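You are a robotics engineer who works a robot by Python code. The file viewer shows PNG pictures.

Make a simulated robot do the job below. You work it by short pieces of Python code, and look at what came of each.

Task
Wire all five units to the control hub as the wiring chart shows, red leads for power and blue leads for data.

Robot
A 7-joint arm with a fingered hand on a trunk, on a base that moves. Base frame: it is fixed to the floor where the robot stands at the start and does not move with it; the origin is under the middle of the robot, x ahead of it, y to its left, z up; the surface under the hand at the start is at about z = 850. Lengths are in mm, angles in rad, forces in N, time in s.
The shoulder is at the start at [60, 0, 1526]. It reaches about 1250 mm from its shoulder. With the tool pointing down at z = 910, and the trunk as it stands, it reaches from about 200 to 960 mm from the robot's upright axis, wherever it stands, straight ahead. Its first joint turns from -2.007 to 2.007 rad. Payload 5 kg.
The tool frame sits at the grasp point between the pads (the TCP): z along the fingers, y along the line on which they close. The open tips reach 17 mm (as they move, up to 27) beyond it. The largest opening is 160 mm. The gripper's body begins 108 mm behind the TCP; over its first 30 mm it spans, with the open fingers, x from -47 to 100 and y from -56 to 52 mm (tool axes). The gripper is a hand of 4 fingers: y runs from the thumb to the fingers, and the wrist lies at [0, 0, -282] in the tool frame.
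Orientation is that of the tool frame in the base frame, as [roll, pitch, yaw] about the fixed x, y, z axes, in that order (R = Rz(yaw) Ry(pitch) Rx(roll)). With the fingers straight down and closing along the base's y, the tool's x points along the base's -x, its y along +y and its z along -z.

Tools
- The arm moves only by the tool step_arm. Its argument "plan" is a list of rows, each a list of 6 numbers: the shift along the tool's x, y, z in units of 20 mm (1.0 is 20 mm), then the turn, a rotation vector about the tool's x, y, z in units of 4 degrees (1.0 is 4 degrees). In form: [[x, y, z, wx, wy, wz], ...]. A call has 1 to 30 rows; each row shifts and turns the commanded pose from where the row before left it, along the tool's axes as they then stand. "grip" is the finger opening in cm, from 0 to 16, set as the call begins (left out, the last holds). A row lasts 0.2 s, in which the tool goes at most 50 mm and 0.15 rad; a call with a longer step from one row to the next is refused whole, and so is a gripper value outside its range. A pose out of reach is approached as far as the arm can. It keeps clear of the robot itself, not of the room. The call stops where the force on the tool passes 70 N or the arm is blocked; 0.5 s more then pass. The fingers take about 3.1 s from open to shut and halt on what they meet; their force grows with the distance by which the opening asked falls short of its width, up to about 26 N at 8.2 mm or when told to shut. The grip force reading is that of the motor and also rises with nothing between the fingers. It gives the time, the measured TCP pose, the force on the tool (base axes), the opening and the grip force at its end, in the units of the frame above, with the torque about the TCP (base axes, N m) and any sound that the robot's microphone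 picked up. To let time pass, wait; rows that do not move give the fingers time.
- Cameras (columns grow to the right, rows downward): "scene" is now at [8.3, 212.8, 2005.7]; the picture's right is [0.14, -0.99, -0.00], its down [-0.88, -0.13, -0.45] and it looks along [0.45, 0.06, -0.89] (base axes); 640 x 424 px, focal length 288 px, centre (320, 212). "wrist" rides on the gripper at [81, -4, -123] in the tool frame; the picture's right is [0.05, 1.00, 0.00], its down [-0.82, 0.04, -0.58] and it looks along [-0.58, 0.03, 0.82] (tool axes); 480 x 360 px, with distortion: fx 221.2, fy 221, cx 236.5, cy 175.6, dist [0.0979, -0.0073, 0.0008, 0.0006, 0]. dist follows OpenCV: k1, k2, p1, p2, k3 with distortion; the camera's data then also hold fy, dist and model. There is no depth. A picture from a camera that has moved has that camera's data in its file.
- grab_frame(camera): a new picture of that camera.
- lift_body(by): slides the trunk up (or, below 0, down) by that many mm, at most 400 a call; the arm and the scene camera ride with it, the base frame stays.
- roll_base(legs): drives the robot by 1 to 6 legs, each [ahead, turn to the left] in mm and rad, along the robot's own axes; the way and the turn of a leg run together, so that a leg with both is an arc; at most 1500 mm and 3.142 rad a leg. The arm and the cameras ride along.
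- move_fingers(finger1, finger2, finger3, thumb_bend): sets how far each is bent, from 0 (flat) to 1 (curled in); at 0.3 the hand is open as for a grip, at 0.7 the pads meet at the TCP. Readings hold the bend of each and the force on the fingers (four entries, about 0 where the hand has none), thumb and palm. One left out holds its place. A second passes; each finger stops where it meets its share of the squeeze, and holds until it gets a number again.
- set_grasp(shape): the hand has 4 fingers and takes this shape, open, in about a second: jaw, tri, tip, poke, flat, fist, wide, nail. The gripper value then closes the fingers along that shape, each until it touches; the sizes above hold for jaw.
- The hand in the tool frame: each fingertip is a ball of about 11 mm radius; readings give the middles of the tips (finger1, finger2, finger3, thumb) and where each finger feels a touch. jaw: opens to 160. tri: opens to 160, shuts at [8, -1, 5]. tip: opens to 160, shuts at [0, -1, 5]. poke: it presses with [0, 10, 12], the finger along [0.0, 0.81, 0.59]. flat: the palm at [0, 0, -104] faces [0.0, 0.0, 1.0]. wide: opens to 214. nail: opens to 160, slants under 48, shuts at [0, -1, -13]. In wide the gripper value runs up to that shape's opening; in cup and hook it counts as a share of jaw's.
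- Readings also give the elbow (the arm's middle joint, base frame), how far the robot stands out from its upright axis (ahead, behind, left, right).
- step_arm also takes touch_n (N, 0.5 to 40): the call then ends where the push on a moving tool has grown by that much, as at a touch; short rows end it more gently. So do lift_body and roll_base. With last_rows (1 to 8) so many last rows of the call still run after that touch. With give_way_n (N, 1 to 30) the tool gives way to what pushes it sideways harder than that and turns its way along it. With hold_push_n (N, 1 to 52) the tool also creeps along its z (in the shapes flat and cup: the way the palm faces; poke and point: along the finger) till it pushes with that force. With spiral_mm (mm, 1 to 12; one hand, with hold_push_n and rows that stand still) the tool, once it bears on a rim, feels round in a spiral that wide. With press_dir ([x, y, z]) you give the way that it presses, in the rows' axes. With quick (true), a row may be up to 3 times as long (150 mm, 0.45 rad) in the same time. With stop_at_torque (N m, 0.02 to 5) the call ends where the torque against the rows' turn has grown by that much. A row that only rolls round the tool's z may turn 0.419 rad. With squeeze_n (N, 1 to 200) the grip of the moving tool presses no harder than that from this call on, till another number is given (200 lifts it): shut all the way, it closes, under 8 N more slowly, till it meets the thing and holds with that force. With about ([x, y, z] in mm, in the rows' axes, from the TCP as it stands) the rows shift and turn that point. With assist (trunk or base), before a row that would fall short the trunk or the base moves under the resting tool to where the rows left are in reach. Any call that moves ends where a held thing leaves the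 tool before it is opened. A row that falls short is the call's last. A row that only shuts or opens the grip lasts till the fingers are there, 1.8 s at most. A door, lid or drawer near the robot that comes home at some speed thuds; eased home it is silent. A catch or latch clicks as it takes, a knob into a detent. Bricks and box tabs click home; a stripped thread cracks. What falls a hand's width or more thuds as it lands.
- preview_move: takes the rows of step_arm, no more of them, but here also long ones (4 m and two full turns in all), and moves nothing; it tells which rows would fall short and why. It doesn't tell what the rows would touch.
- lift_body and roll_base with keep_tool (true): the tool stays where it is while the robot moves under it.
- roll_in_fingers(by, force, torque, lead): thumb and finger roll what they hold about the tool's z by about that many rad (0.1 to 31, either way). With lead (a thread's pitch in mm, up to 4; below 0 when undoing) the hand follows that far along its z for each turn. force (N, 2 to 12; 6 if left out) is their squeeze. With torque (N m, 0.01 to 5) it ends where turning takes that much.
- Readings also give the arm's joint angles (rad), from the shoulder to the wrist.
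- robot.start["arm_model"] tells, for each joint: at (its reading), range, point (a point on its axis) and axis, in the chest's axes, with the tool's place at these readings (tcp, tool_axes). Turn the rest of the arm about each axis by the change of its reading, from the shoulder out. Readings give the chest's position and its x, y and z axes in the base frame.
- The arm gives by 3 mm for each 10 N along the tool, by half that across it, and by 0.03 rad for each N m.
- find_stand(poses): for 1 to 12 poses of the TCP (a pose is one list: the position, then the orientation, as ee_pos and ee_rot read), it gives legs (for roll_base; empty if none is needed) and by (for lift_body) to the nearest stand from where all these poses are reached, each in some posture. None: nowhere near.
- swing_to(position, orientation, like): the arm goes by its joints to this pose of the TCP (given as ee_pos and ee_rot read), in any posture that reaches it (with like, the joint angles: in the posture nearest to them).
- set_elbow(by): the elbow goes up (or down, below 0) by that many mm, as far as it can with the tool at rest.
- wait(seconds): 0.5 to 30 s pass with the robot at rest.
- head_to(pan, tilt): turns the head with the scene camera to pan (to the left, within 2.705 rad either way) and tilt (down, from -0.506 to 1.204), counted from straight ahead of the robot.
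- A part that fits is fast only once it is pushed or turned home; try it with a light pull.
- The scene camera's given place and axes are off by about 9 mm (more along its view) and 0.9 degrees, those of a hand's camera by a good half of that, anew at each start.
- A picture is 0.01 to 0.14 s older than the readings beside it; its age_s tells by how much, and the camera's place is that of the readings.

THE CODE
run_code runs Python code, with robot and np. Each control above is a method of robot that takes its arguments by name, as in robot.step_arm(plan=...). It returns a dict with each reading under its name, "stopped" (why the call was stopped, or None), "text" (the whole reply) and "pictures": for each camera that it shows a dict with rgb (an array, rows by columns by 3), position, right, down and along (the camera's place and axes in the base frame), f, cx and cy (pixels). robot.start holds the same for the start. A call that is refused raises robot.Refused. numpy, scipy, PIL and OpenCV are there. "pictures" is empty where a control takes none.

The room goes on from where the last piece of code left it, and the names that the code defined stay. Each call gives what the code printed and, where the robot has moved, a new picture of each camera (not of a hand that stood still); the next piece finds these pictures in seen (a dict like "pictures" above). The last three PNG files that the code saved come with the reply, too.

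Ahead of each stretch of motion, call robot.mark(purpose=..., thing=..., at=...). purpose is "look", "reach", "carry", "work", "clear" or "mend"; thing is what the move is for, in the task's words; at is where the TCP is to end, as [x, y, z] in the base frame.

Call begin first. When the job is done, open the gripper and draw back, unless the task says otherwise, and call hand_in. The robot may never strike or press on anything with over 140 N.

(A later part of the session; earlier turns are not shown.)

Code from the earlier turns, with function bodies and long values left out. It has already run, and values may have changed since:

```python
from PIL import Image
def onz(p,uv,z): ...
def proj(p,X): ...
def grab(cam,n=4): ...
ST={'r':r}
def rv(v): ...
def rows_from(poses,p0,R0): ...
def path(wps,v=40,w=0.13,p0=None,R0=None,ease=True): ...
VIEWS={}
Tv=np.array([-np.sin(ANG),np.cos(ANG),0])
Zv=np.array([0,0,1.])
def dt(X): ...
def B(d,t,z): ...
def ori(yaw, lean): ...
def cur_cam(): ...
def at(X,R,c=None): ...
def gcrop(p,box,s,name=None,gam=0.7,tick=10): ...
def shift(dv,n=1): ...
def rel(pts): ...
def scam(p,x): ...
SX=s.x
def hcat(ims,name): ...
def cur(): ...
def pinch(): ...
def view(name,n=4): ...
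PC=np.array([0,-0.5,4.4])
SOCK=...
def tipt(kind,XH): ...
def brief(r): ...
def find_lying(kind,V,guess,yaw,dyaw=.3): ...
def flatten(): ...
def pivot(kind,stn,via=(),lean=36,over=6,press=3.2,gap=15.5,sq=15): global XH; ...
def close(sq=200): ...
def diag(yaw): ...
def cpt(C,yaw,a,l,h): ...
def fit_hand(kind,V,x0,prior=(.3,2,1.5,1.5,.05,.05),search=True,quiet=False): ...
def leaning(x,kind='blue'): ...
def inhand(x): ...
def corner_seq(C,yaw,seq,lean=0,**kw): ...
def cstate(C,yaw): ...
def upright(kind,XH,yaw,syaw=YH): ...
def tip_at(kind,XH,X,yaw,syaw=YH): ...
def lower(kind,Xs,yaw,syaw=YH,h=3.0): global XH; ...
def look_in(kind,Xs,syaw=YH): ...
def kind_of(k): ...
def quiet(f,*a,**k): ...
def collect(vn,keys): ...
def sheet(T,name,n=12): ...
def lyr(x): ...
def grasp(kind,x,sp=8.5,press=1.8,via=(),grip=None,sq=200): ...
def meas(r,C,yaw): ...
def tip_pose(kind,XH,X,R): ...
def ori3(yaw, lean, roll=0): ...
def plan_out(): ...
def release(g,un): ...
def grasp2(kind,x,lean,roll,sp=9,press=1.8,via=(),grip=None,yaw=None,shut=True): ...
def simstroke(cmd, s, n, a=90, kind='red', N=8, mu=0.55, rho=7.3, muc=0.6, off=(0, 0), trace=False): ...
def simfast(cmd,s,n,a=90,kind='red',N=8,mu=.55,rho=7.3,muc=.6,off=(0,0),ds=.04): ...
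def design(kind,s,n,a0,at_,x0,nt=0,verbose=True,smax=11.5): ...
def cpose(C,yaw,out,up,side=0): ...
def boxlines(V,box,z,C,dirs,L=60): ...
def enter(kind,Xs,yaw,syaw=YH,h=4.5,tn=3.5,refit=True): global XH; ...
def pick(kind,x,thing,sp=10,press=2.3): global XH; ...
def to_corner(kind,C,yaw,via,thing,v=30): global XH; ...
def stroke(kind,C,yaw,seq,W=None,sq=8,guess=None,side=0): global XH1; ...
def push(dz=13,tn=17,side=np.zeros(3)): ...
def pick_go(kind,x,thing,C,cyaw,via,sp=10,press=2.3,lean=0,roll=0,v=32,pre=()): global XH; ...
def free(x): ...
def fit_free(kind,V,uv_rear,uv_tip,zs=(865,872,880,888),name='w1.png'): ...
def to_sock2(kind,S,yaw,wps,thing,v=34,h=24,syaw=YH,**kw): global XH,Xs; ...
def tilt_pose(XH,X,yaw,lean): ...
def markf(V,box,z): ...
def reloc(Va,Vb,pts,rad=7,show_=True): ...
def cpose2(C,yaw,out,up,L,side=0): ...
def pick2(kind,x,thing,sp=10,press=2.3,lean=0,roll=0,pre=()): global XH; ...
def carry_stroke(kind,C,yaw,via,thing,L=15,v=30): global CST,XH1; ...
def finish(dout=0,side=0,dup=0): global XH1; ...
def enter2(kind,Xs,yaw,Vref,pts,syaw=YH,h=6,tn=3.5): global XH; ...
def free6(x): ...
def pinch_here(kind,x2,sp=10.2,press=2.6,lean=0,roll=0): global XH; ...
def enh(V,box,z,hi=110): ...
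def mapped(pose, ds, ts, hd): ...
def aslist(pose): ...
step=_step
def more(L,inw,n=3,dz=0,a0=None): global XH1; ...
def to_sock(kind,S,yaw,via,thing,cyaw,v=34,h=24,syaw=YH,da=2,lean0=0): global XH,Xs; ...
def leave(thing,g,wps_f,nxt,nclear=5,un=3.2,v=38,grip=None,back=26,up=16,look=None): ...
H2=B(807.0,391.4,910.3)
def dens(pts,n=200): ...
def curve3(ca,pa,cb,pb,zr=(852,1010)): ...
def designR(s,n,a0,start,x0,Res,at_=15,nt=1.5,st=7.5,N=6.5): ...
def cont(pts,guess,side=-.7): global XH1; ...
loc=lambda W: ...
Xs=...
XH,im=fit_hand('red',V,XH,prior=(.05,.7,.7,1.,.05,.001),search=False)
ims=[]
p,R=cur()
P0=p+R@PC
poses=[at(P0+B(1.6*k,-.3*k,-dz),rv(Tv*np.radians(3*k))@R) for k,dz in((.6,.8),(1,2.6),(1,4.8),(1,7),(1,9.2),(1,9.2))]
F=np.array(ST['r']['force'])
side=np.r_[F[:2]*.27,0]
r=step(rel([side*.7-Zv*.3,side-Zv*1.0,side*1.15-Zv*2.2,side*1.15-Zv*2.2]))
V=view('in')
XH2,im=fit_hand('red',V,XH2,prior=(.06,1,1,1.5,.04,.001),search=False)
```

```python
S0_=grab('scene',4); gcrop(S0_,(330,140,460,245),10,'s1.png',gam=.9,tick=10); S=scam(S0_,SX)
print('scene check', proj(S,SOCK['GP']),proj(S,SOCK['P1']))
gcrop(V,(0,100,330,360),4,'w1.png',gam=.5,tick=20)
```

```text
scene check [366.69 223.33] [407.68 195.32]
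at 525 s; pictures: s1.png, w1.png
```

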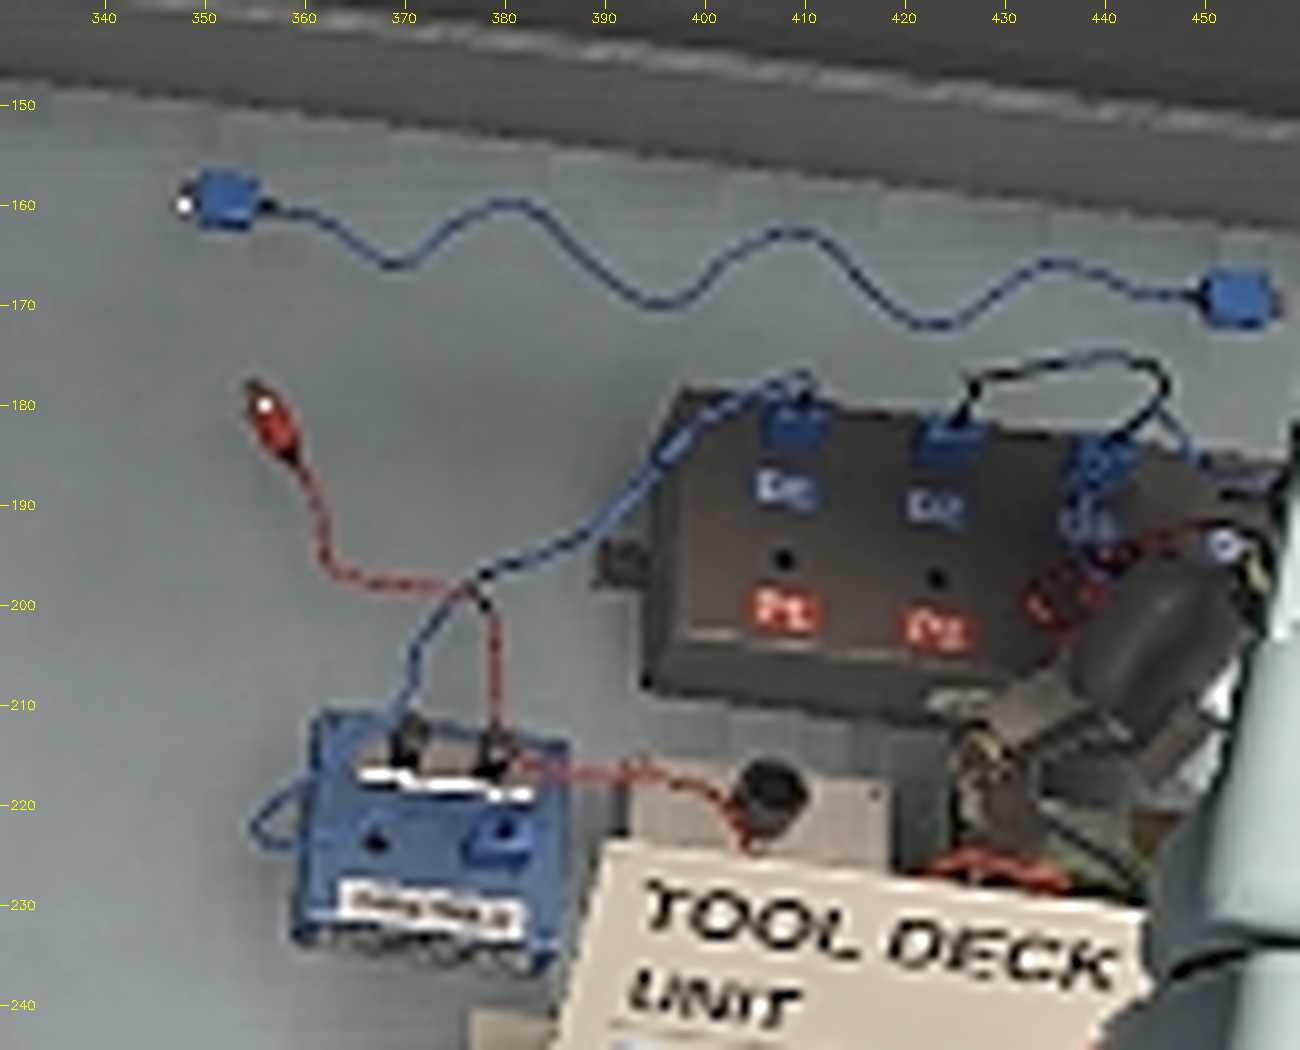

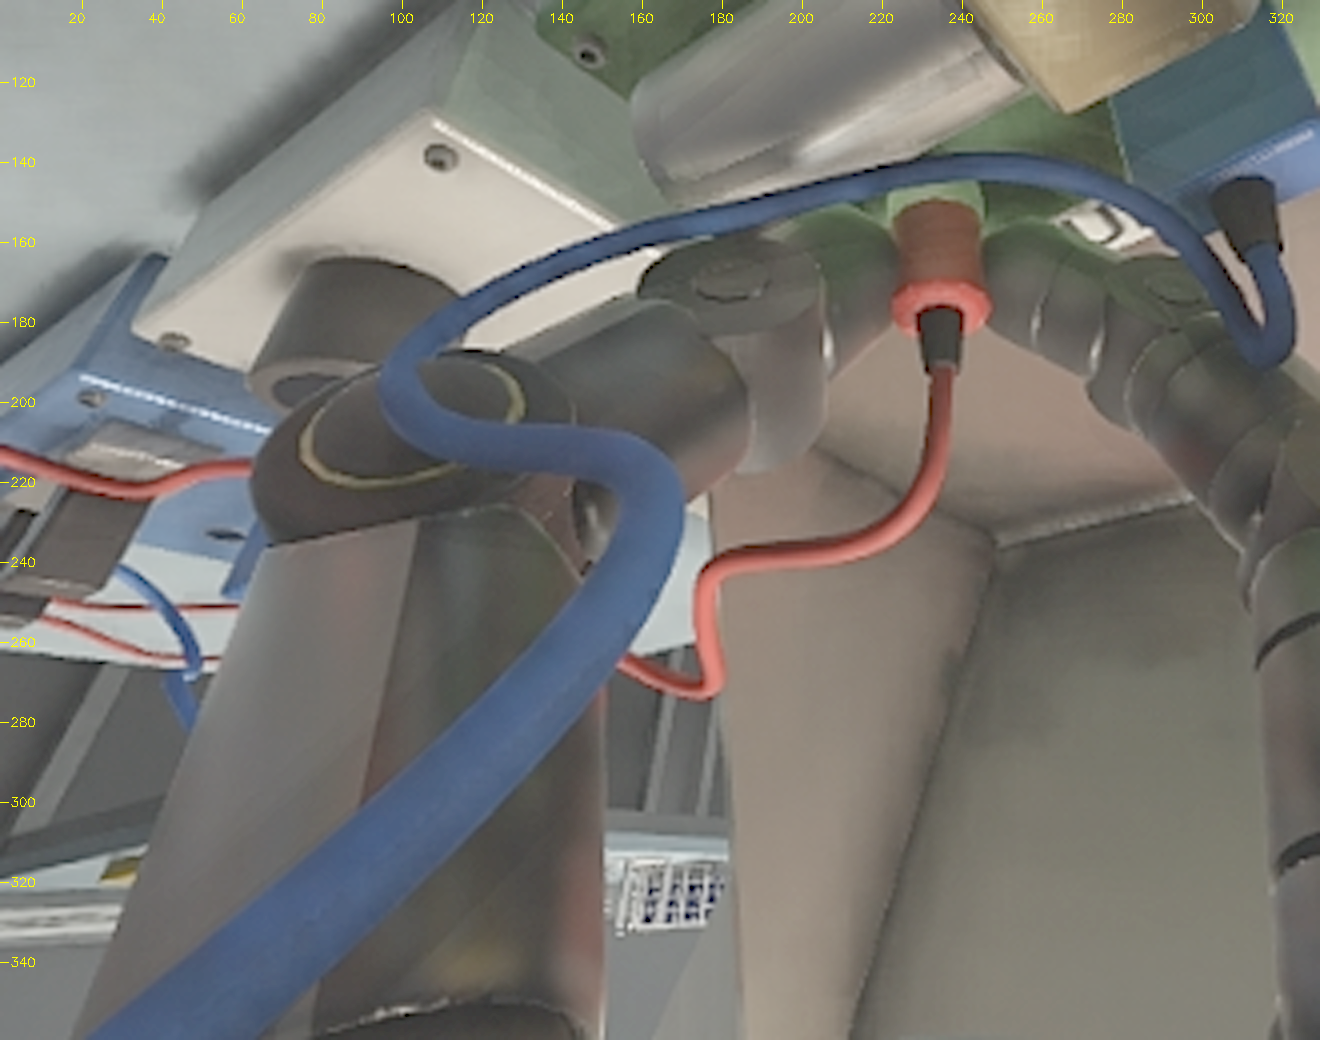

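```python
a_=dt(onz(S,np.array([358.3,185.]),858)); b_=dt(onz(S,np.array([354.6,178.2]),858)); hd_=np.degrees(np.arctan2(*(b_-a_)[1::-1])); print(a_,b_,hd_)
print('BK',dt(onz(S,np.array([352.3,159.6]),860)),dt(onz(S,np.array([453.4,169.2]),860)))
yw=hd_+180
r=leave("red plug in the pump",2.3,[at(B(567,241,985),ori(140,16)),at(B(598,268,1055),ori(142,10)),at(B(670,390,1085),ori(165,3)),at(B(750,530,1010),ori(yw-8,0)),at(B(a_[0]-2,a_[1]-1,918),ori(yw,0))],"far plug of the pump's red lead",un=2.5,back=0,up=25,grip=None,look=B(660,370,1088))
if r:
    V=view('n'); x,im=find_lying('red',V,(a_+b_)[:2]/2,hd_); Image.fromarray(im).save('w0.png')
    gcrop(VIEWS['way'],(0,0,480,360),3,'w1.png',gam=.6,tick=40)
S0_=grab('scene',3); gcrop(S0_,(330,140,530,260),7,'s1.png',gam=.9,tick=10); S=scam(S0_,SX)
```

```text
[776.4  559.11 858.  ] [811.69 579.34 858.  ] 29.82268803658429
BK [916.65 599.46 860.  ] [927.19 112.75 860.  ]
stopped None | time_s 527.3 | force [-1.1, 1.1, 0.0] | mean force [-0.35, 0.52, 1.56] | opening 23.1 | finger forces [0.0, 0.0, 0.0, 0.0, 0.9, 0.0] | touch [None, None, None, [12.6, -28.6, -2.6]] | 
stopped None | time_s 531.8 | force [-0.1, 0.5, -0.8] | opening 24.3 | finger forces [0.0, 0.1, 0.0, 0.0, 0.1, 0.0] | 
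[-0.36, 1.337, -0.276, 1.478, -2.457, -0.429, -2.429] [453.4, 690.8, 1607.4] [774.77 556.56 913.12]
lying red rear d=781.3 t=561.4 heading 29.5 dz -0.0 rms 0.07 res 0.14
at 532 s; pictures: scene, wrist, w0.png, w1.png, s1.png
```

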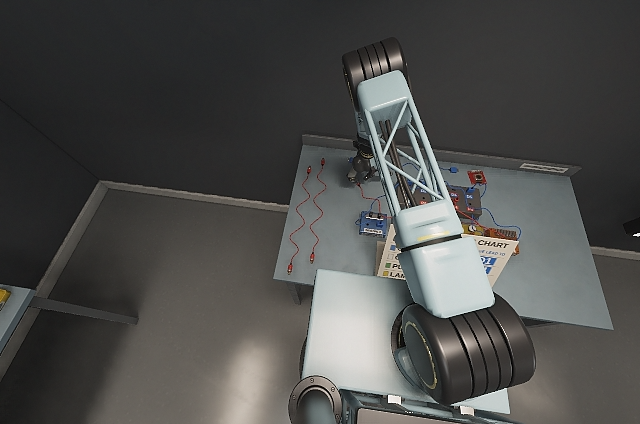

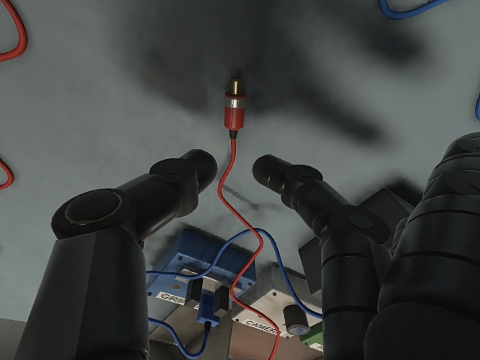

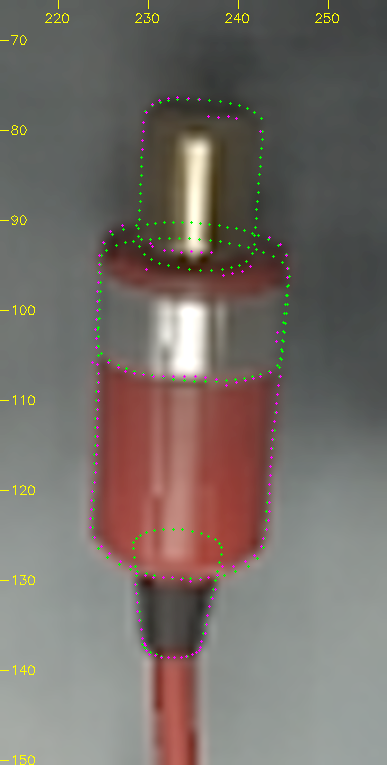

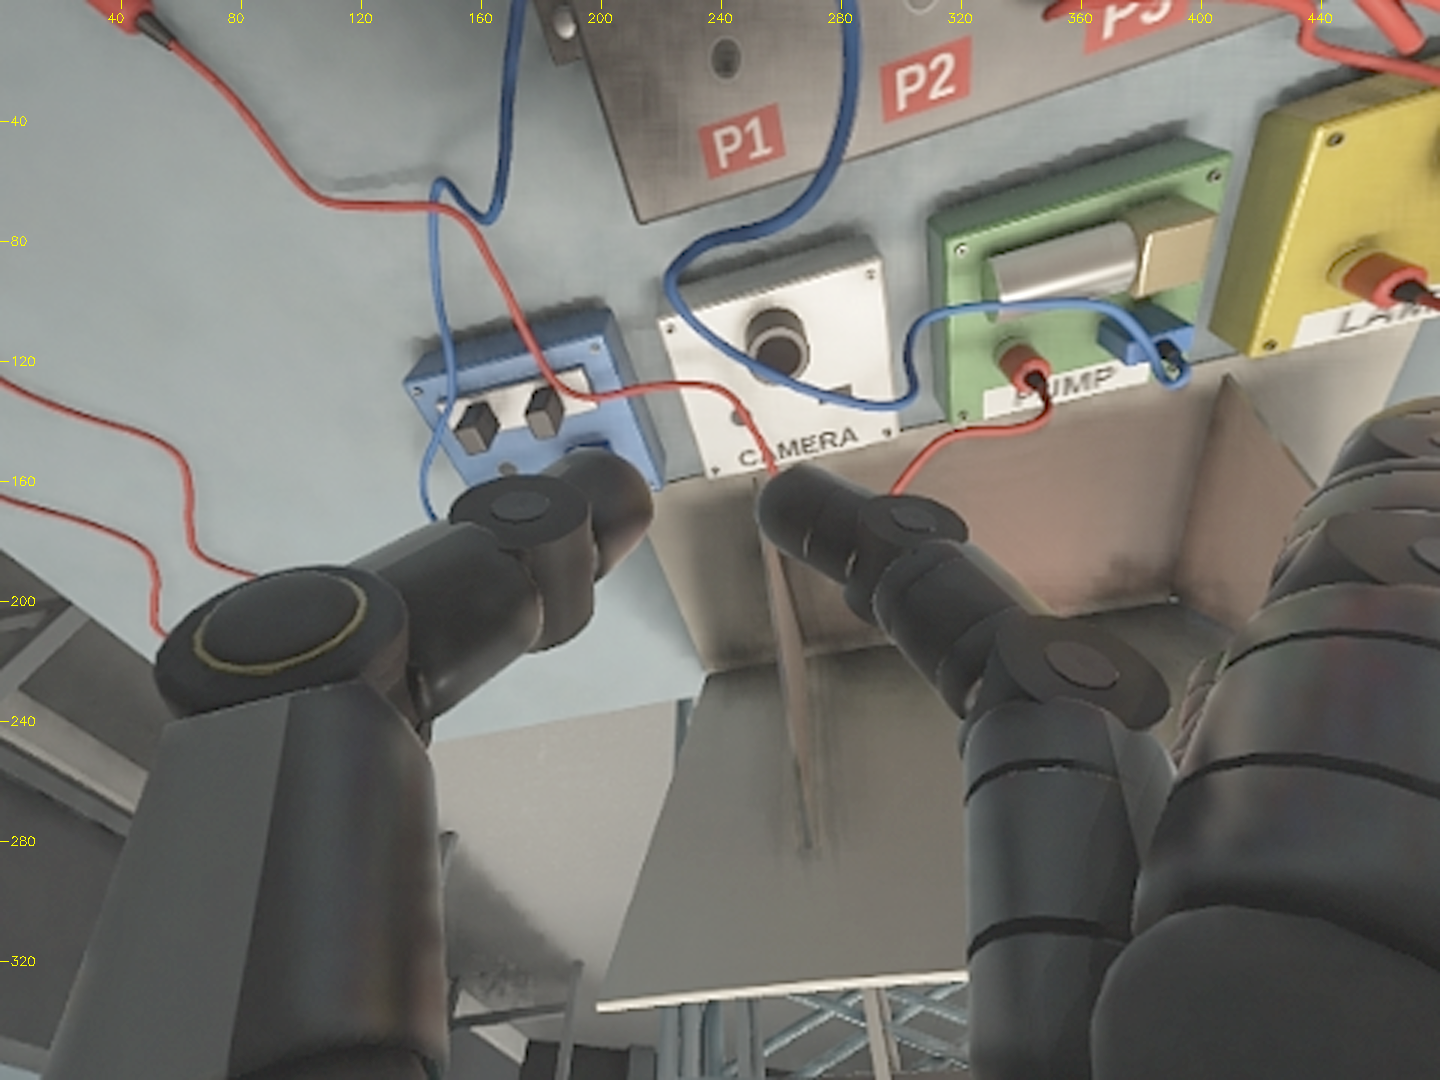

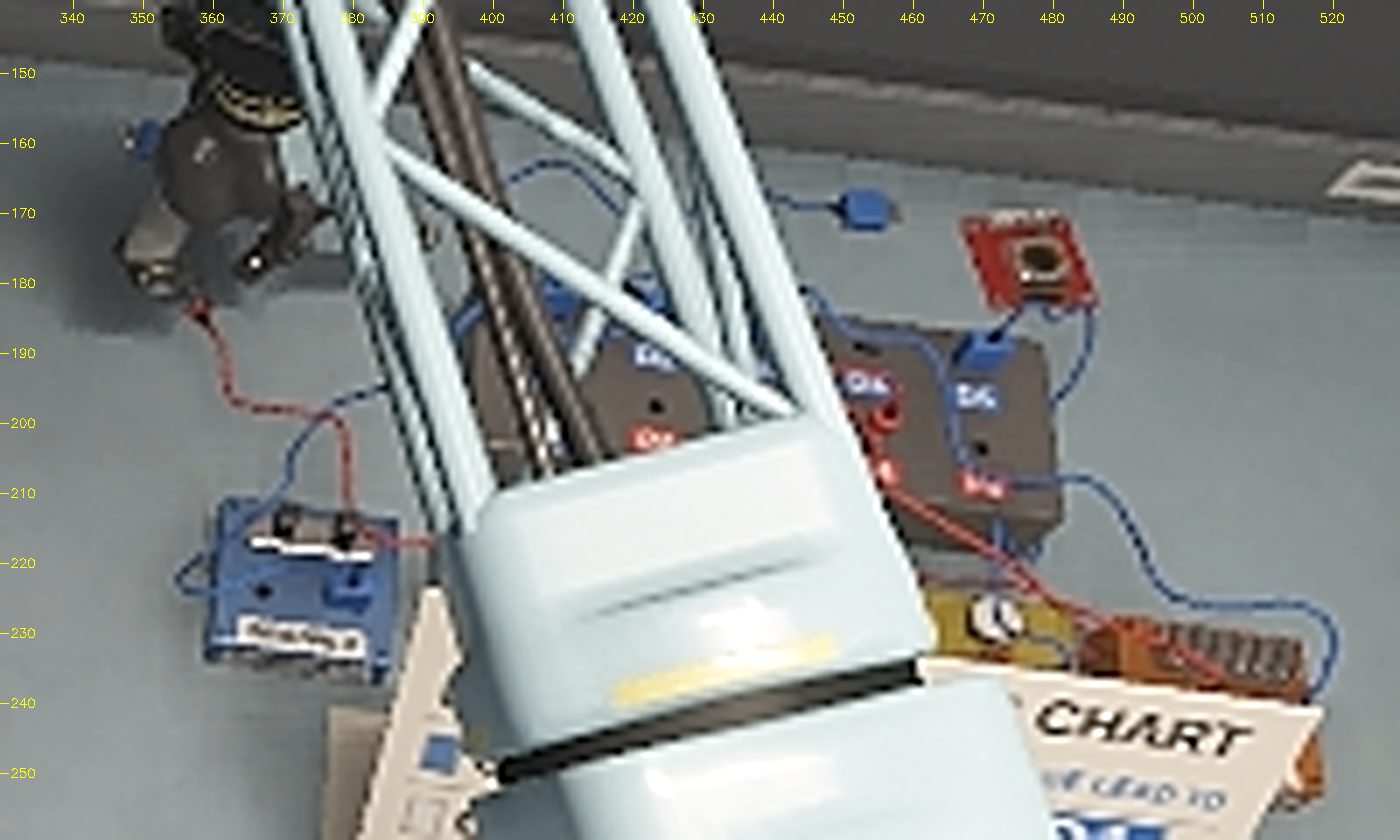

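```python
Cb=H2+ori(203,0)[:,1]*1.6
print(robot.preview_move(plan=path([at(B(790,566,860),ori(209,0)),at(B(815,480,960),ori(205,5)),cpose2(Cb,203,4,48,14),cpose2(Cb,203,1.2,19,14),cpose2(Cb,203,8,-4,0)],v=30)[0][:30])['text'])
r=pick2('red',x,"far plug of the pump's red lead",sp=10.4,press=2.8)
if r: r=carry_stroke('red',Cb,203,[at(B(812,505,950),ori(206,5))],"far plug of the pump's red lead",L=14)
```

```text
every row is in reach
fingertips at the last pose, as now bent (base frame): [[831.0, 435.0, 927.0], [750.0, 505.0, 906.0], [780.0, 403.0, 927.0], [726.0, 544.0, 908.0]]
at [791.01 567.01 871.21] [0.2, -0.3, -0.7]
lying red rear d=781.4 t=560.9 heading 29.4 dz -0.0 rms 0.07 res 0.19
corr [-0.42 -1.21  0.  ]
bench at [790.46 565.91 864.54] [None, None, None, [-5.1, -27.3, 19.8]] True
stopped None | time_s 536.4 | force [-1.8, 2.9, 6.3] | mean force [-1.38, 1.75, 6.48] | opening 13.0 | finger forces [0.1, 21.4, 0.1, 0.1, 26.7, 0.0] | touch [None, [0.5, 6.2, 5.9], None, [-0.8, -12.0, 9.8]] | 
held 88.31893290236978 [10.98  4.42 -1.52] [ 1.17 -0.  ]
stopped None | time_s 540.6 | force [1.4, 0.7, 4.0] | opening 12.9 | finger forces [0.0, 7.5, 0.0, 0.1, 7.3, 0.1] | touch [None, [-0.6, 7.0, 6.7], None, [-1.4, -9.5, 6.0]] | 
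[0.2, 13.5, 4.9] [-0.2, -17.7, 2.9] [-0.246, 1.429, -0.494, 1.288, -2.398, -0.71, -2.461]
in hand a=65.4 s=10.8 n=2.9 y=-1.2 yaw=0.3 roll=0.0 (sd a 0.8, res 0.20)
at 541 s; pictures: scene, wrist, w0.png, w1.png
```

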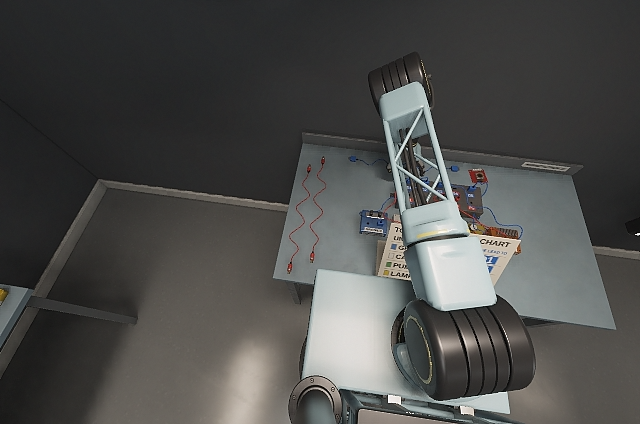

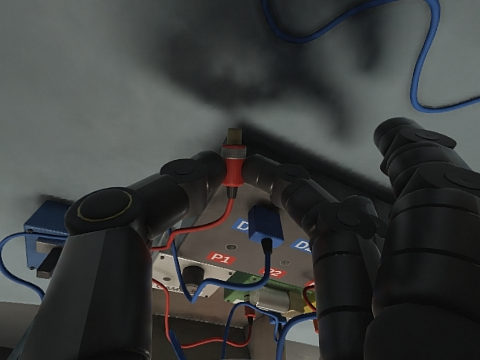

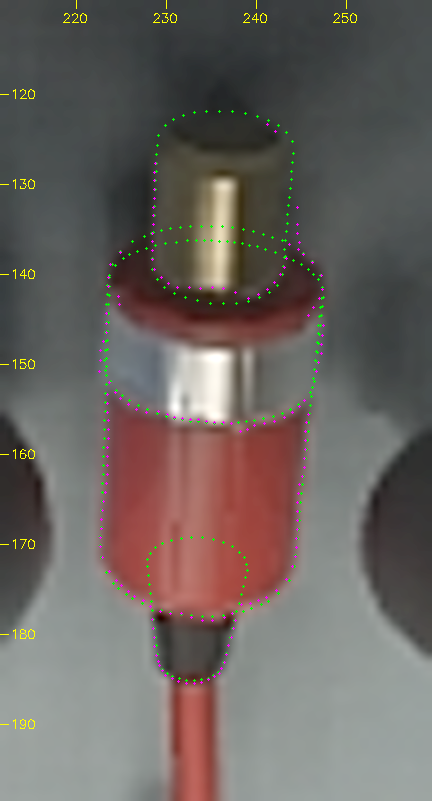

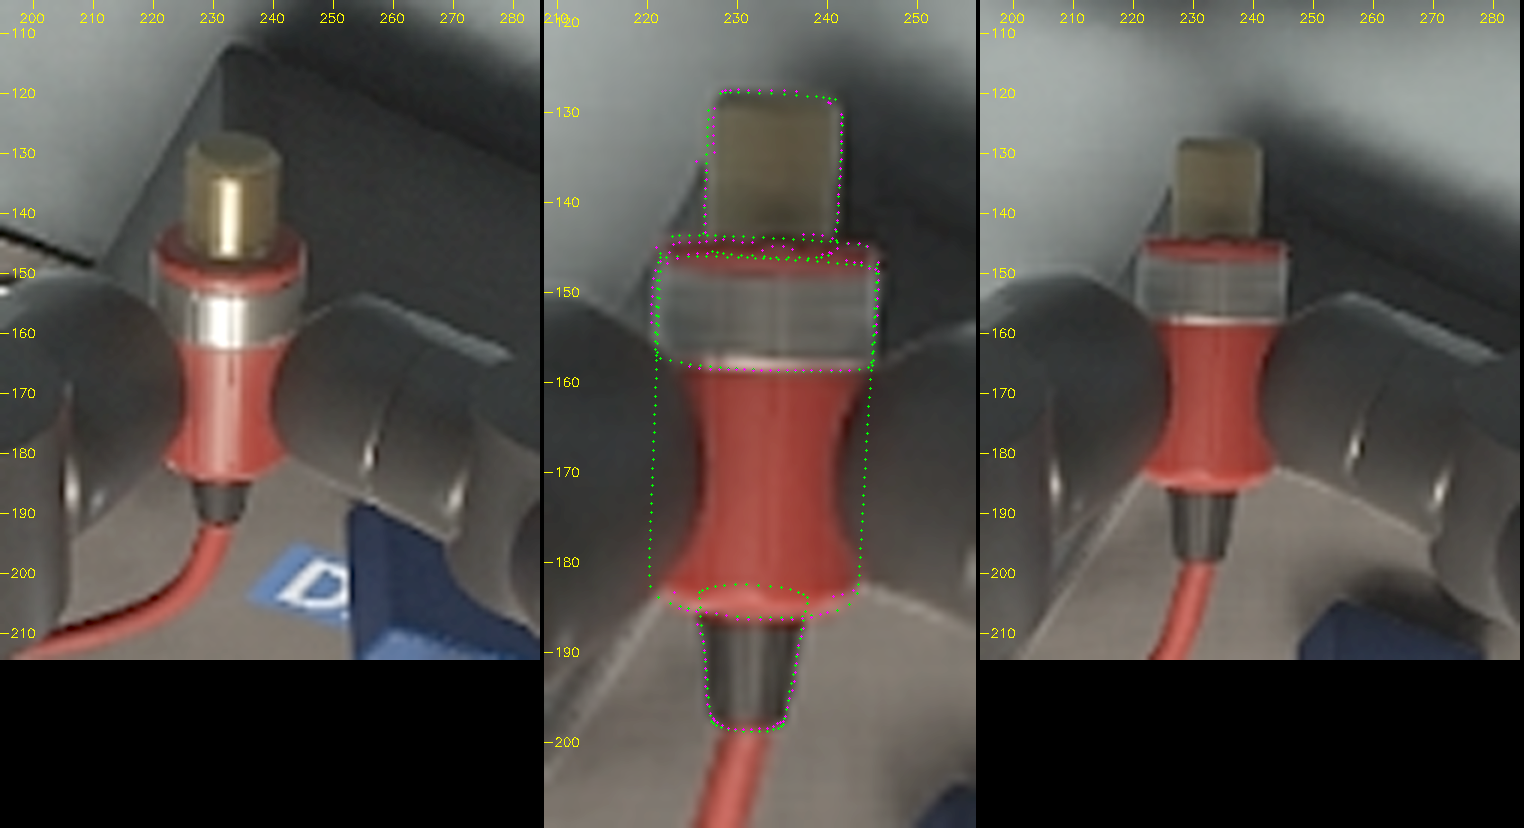

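```python
r=finish(dout=-.7,side=-.5); print(r['joint angles'])
```

```text
stopped None | time_s 542.6 | force [0.7, -0.7, -0.3] | opening 11.5 | finger forces [0.0, 4.1, 0.0, 0.0, 3.7, 0.0] | touch [None, [1.9, 6.4, 4.4], None, [0.6, -8.9, 3.3]] | 
measured P out 7.1 up -4.9 side 1.6
[-1.0, 11.7, 4.9] [-0.2, -16.1, 2.9]
in hand a=0.6 s=8.5 n=-0.7 y=-0.3 yaw=1.1 roll=-0.0 (sd a 0.9, res 0.16)
[-0.187, 1.382, -0.387, 1.391, -2.318, -0.529, -2.604]
at 543 s; pictures: scene, wrist, w1.png
```

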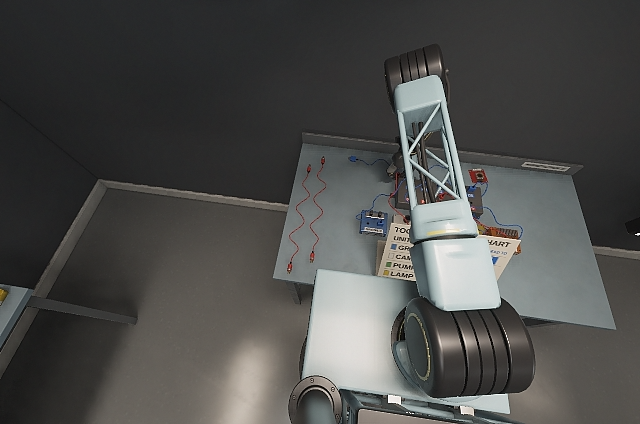

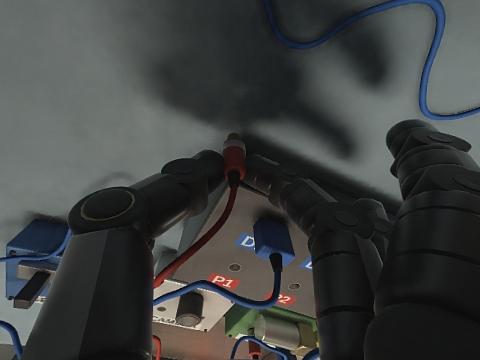

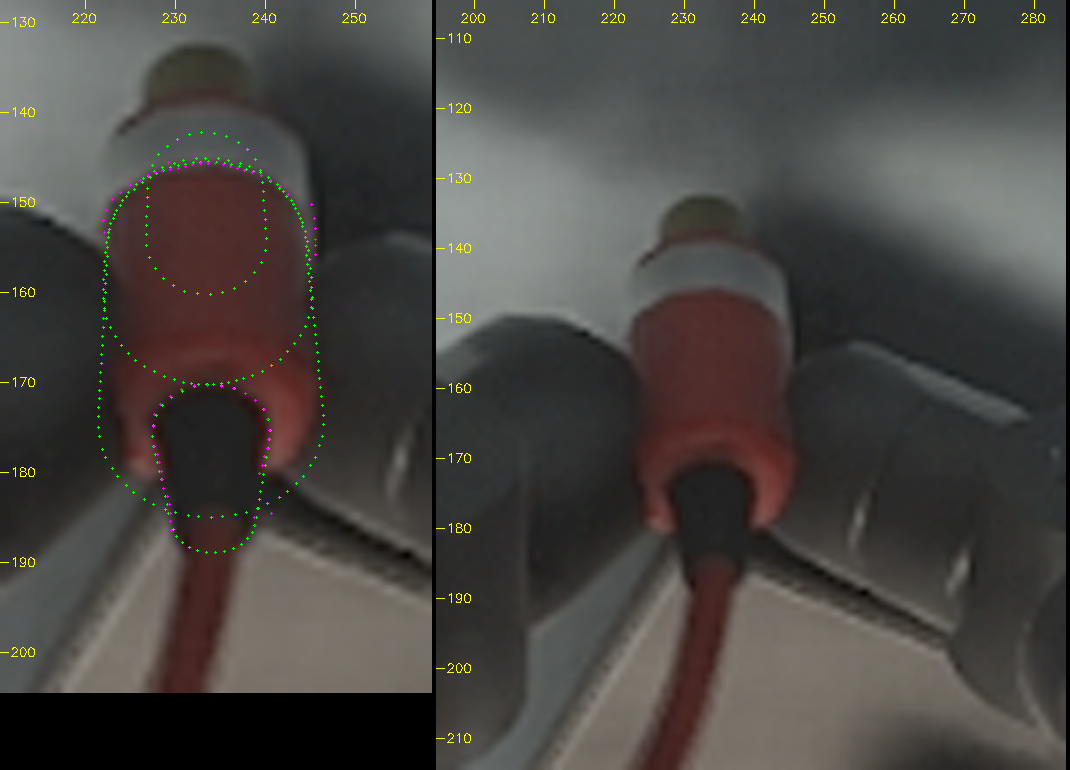

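```python
V1=VIEWS['c2']; ims=[]
for g_ in([12,6,-.5],[14,7,-2],[13,5,1]):
    XH1,im=fit_hand('red',V1,[np.radians(g_[0]),g_[1],g_[2],-.3,0.02,0],prior=(.1,2.5,2.5,1.5,.05,.001),search=False); ims.append(im)
hcat(ims,'w1.png')
S0_=grab('scene',4); gcrop(S0_,(410,155,540,255),10,'s1.png',gam=.9,tick=10); S=scam(S0_,SX)
print(dt(SOCK['P5']),dt(SOCK['D4']),dt(SOCK['P4']))
```

```text
in hand a=14.5 s=6.3 n=-1.7 y=-0.4 yaw=2.0 roll=0.0 (sd a 1.0, res 0.14)
in hand a=14.2 s=6.9 n=-2.4 y=-0.4 yaw=2.0 roll=0.0 (sd a 1.0, res 0.12)
in hand a=14.9 s=5.4 n=-0.9 y=-0.3 yaw=2.0 roll=0.0 (sd a 1.0, res 0.13)
[717.6   80.85 910.3 ] [780.42 146.15 910.3 ] [718.4 147.  910.3]
at 543 s; pictures: w1.png, s1.png
```

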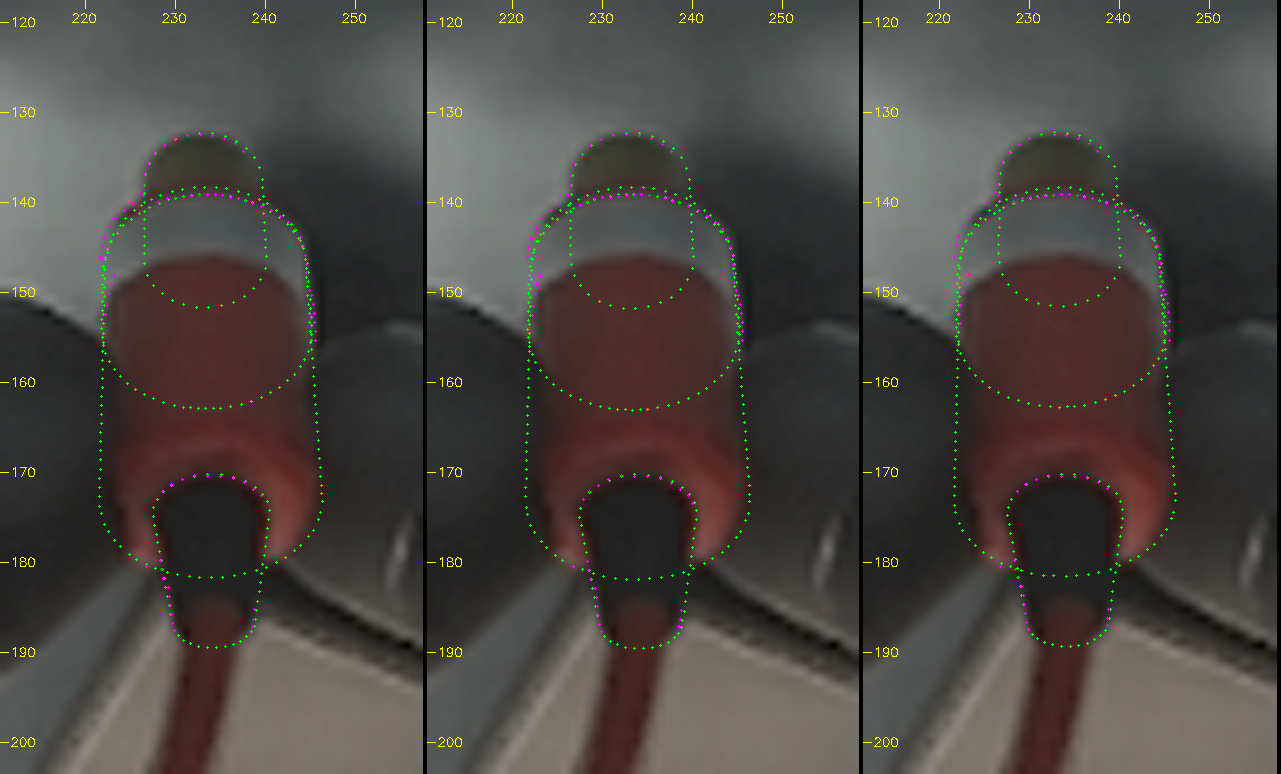

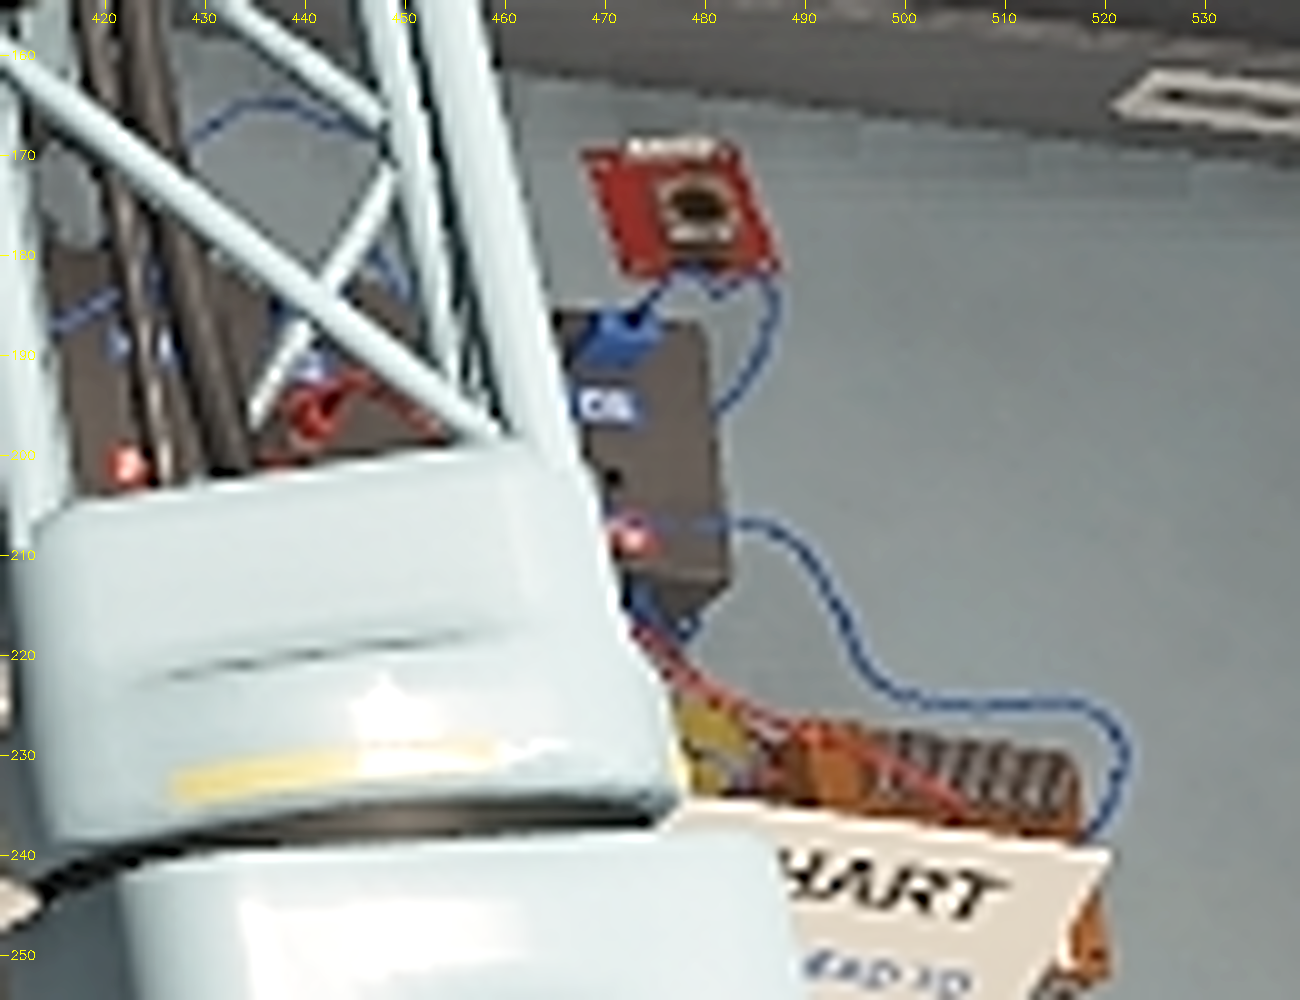

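```python
XH1=np.array([np.radians(14.4),6.3,-1.7,-.4,.035,0]); SOCK['P5']=B(716.8,80.2,910.3)
r=to_sock('red',SOCK['P5'],130,[at(B(825,402,975),ori(198,0)),at(B(795,340,1095),ori(180,0)),at(B(715,130,1120),ori(150,0)),at(B(680,-115,1075),ori(130,5)),at(B(700,-20,1045),ori(130,12)),at(B(716,74,1000),ori(130,18))],"pump's red plug, to P5",201,v=42,da=4)
S0_=grab('scene',4); gcrop(S0_,(350,150,550,260),7,'s1.png',gam=.9,tick=10); S=scam(S0_,SX)
```

```text
stopped None | time_s 548.8 | force [-0.5, 0.3, 0.1] | opening 7.0 | finger forces [0.1, 8.9, 0.1, 0.1, 9.0, 0.0] | touch [None, [0.9, 7.4, 4.9], None, [0.9, -9.2, 3.0]] | 
[[29.8, 94.9, 5.2], [0.4, 11.0, 6.1], [-29.9, 93.9, 4.4], [-0.2, -15.1, 2.7]] [0.199, 1.492, -0.691, 1.141, -2.231, -1.154, -1.716] [519.7, 406.0, 1522.3]
in hand a=17.0 s=6.6 n=-3.0 y=-0.6 yaw=3.9 roll=0.0 (sd a 0.8, res 0.15)
socket [716.61  82.08 910.3 ] off map [-0.19  1.88] yaw -0.8 grow -0.27 n 56 score 6.4
at 549 s; pictures: scene, wrist, w1.png, s1.png
```

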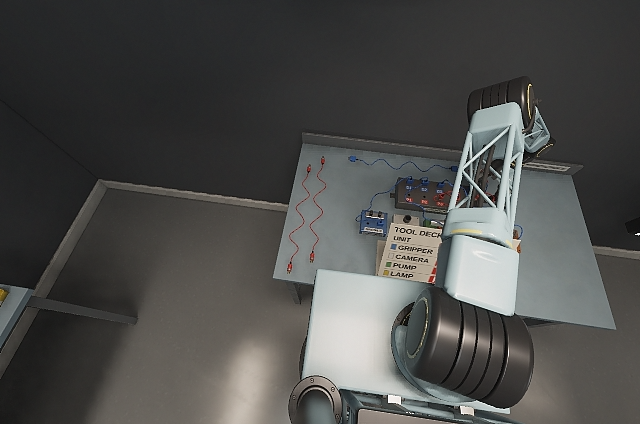

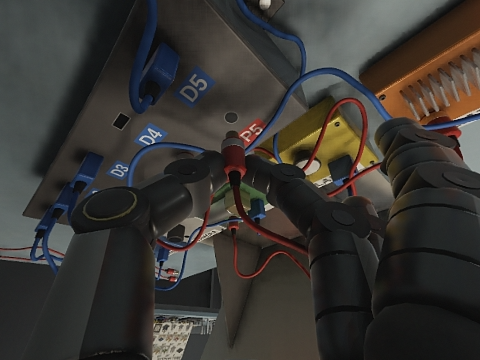

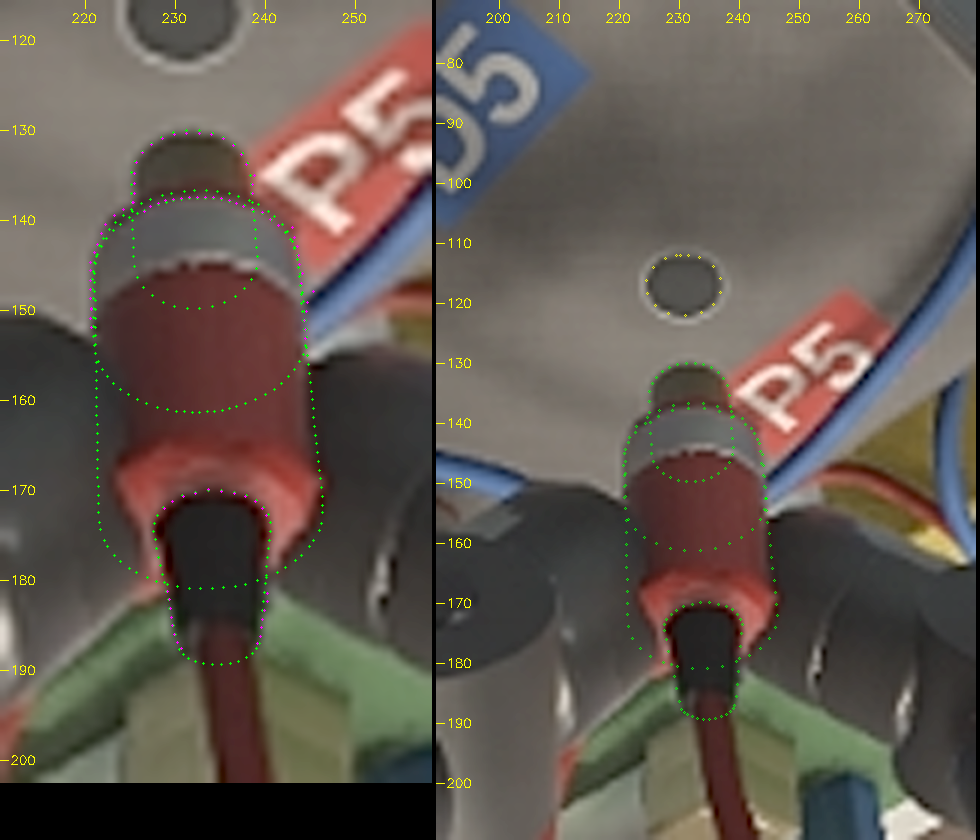

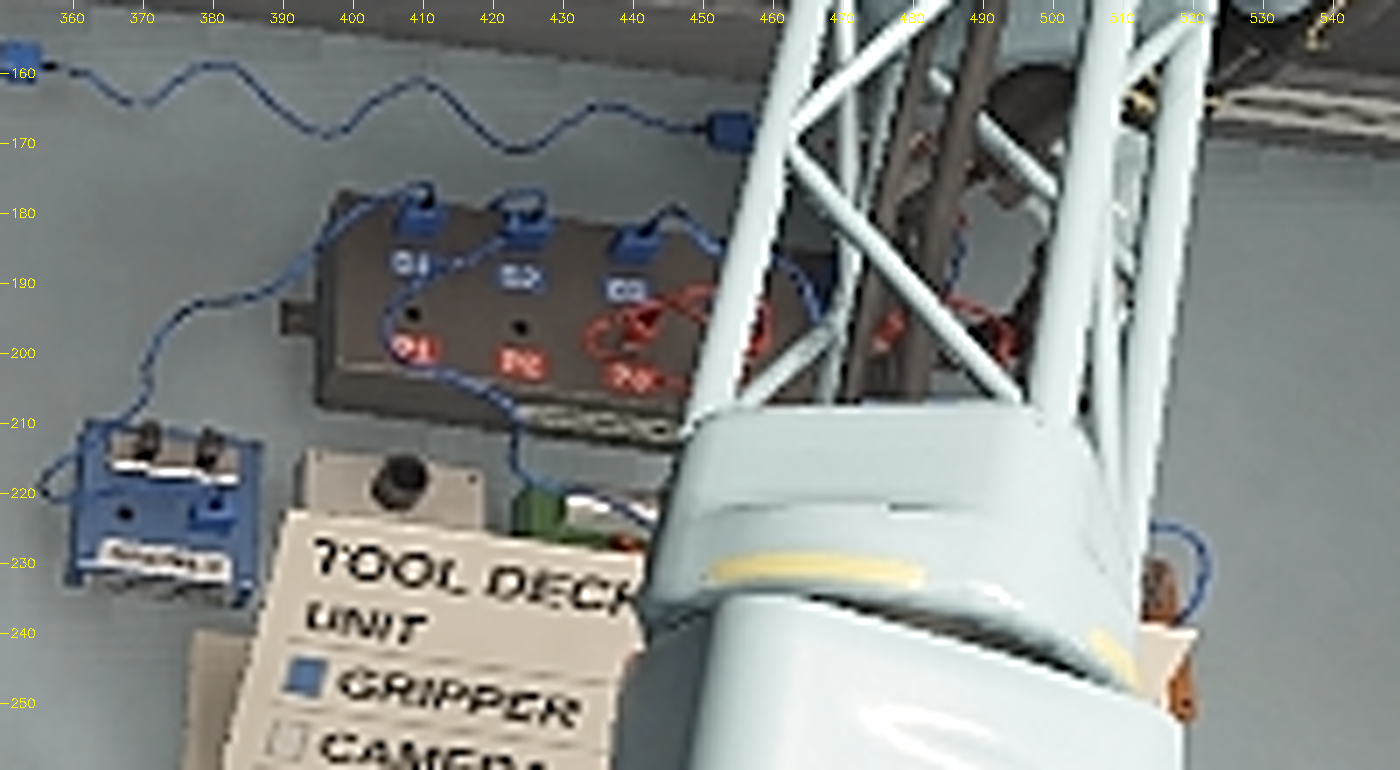

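```python
robot.mark(purpose='work',thing="pump's red plug into P5",at=[float(v) for v in tip_at('red',XH,Xs-Zv*10.8,130)[0]])
r,Xs=enter('red',Xs,130,h=7)
```

```text
in hand a=16.9 s=6.7 n=-3.2 y=-0.6 yaw=3.9 roll=0.0 (sd a 0.6, res 0.18)
socket [711.44  87.14 910.3 ] off map [-5.16  5.07] yaw -0.8 grow 0.00 n 0 score 5.4
correction [-0.45  0.54 -5.4 ]
stopped None | time_s 551.1 | force [-0.2, -0.2, 3.2] | opening 7.3 | finger forces [0.1, 11.4, 0.0, 0.0, 11.2, 0.1] | touch [None, [0.9, 7.5, 5.1], None, [1.4, -9.1, 3.5]] | 
in hand a=18.1 s=7.0 n=-3.2 y=-0.6 yaw=3.7 roll=0.0 (sd a 0.9, res 0.15)
tip-socket [ 0.33 -0.71 -3.79]
at 551 s; pictures: scene, wrist, w1.png
```

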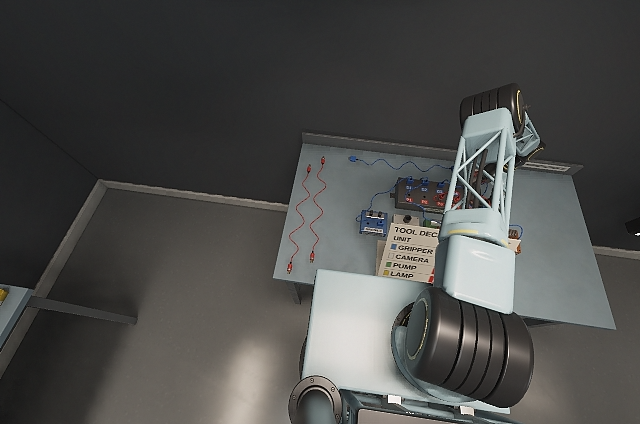

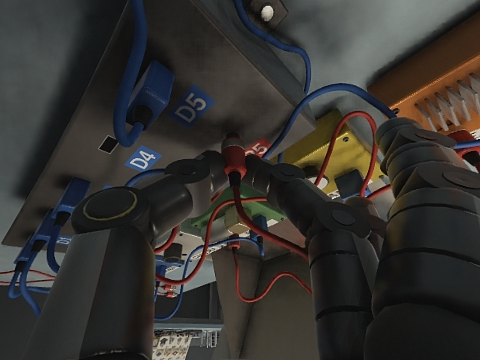

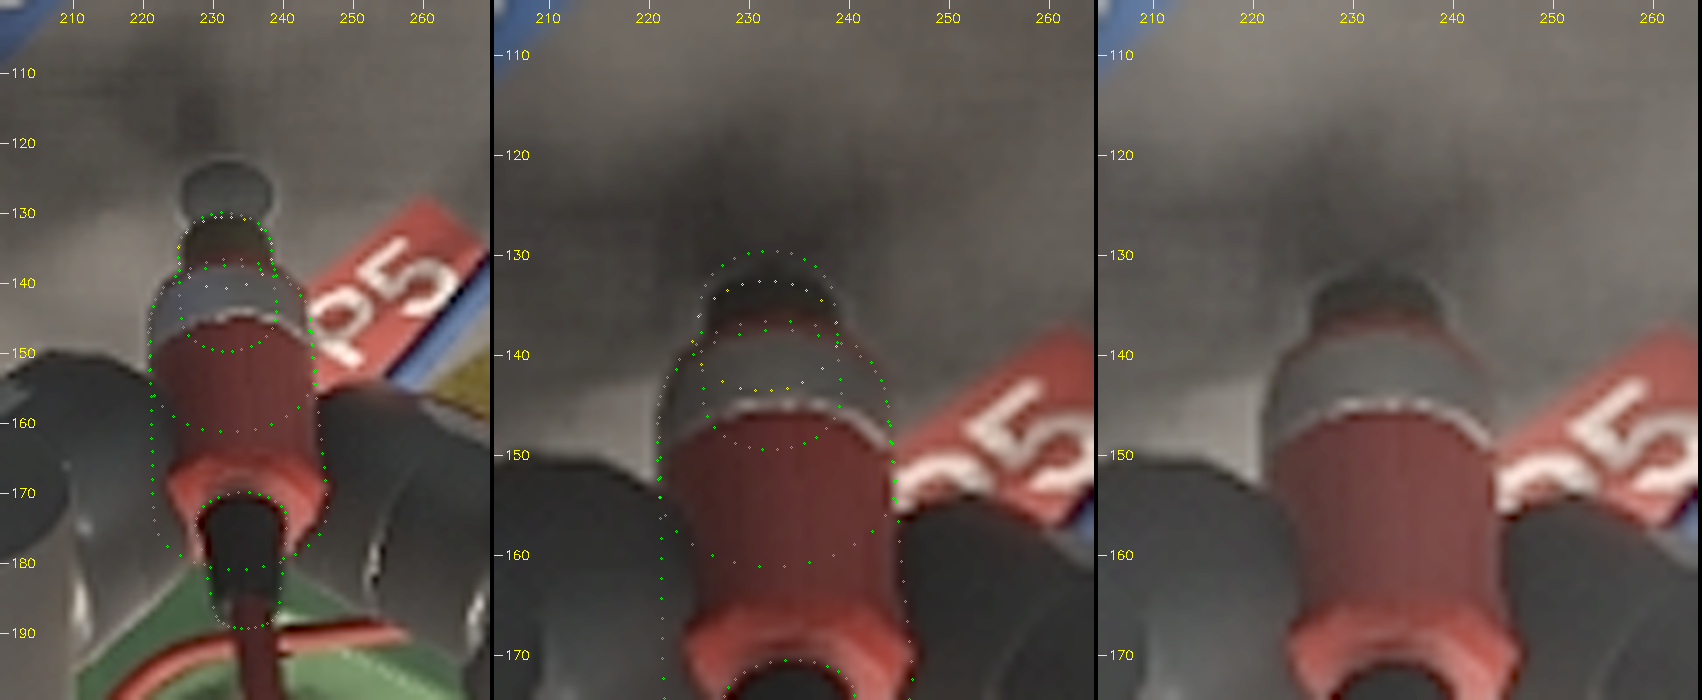

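```python
def push2(dz,yaw,tn=17,sd=.8):
    F=np.array(ST['r']['force']); h=-diag(yaw)*sd+np.r_[F[:2]*.15,0]
    r=step(rel([h*max(k,.3)-Zv*dz*k for k in(.14,.36,.58,.8,1)])+[[0]*6],touch_n=tn); brief(r); print(pinch(),dt(np.array(r['ee_pos'])+cur()[1]@PC))
    V=view('in'); gcrop(V,(185,105,285,205),8,'w1.png',gam=.55); return r
r=push2(11,130)
```

```text
stopped None | time_s 552.6 | force [-0.6, 1.3, 9.0] | opening 7.3 | finger forces [0.0, 22.6, 0.0, 0.0, 24.3, 0.0] | touch [None, [0.9, 6.4, 3.3], None, [0.8, -8.2, 2.8]] | 
['heard: snap']
[713.83  84.94 927.83] [713.32  84.04 930.37]
at 553 s; pictures: scene, wrist, w1.png
```

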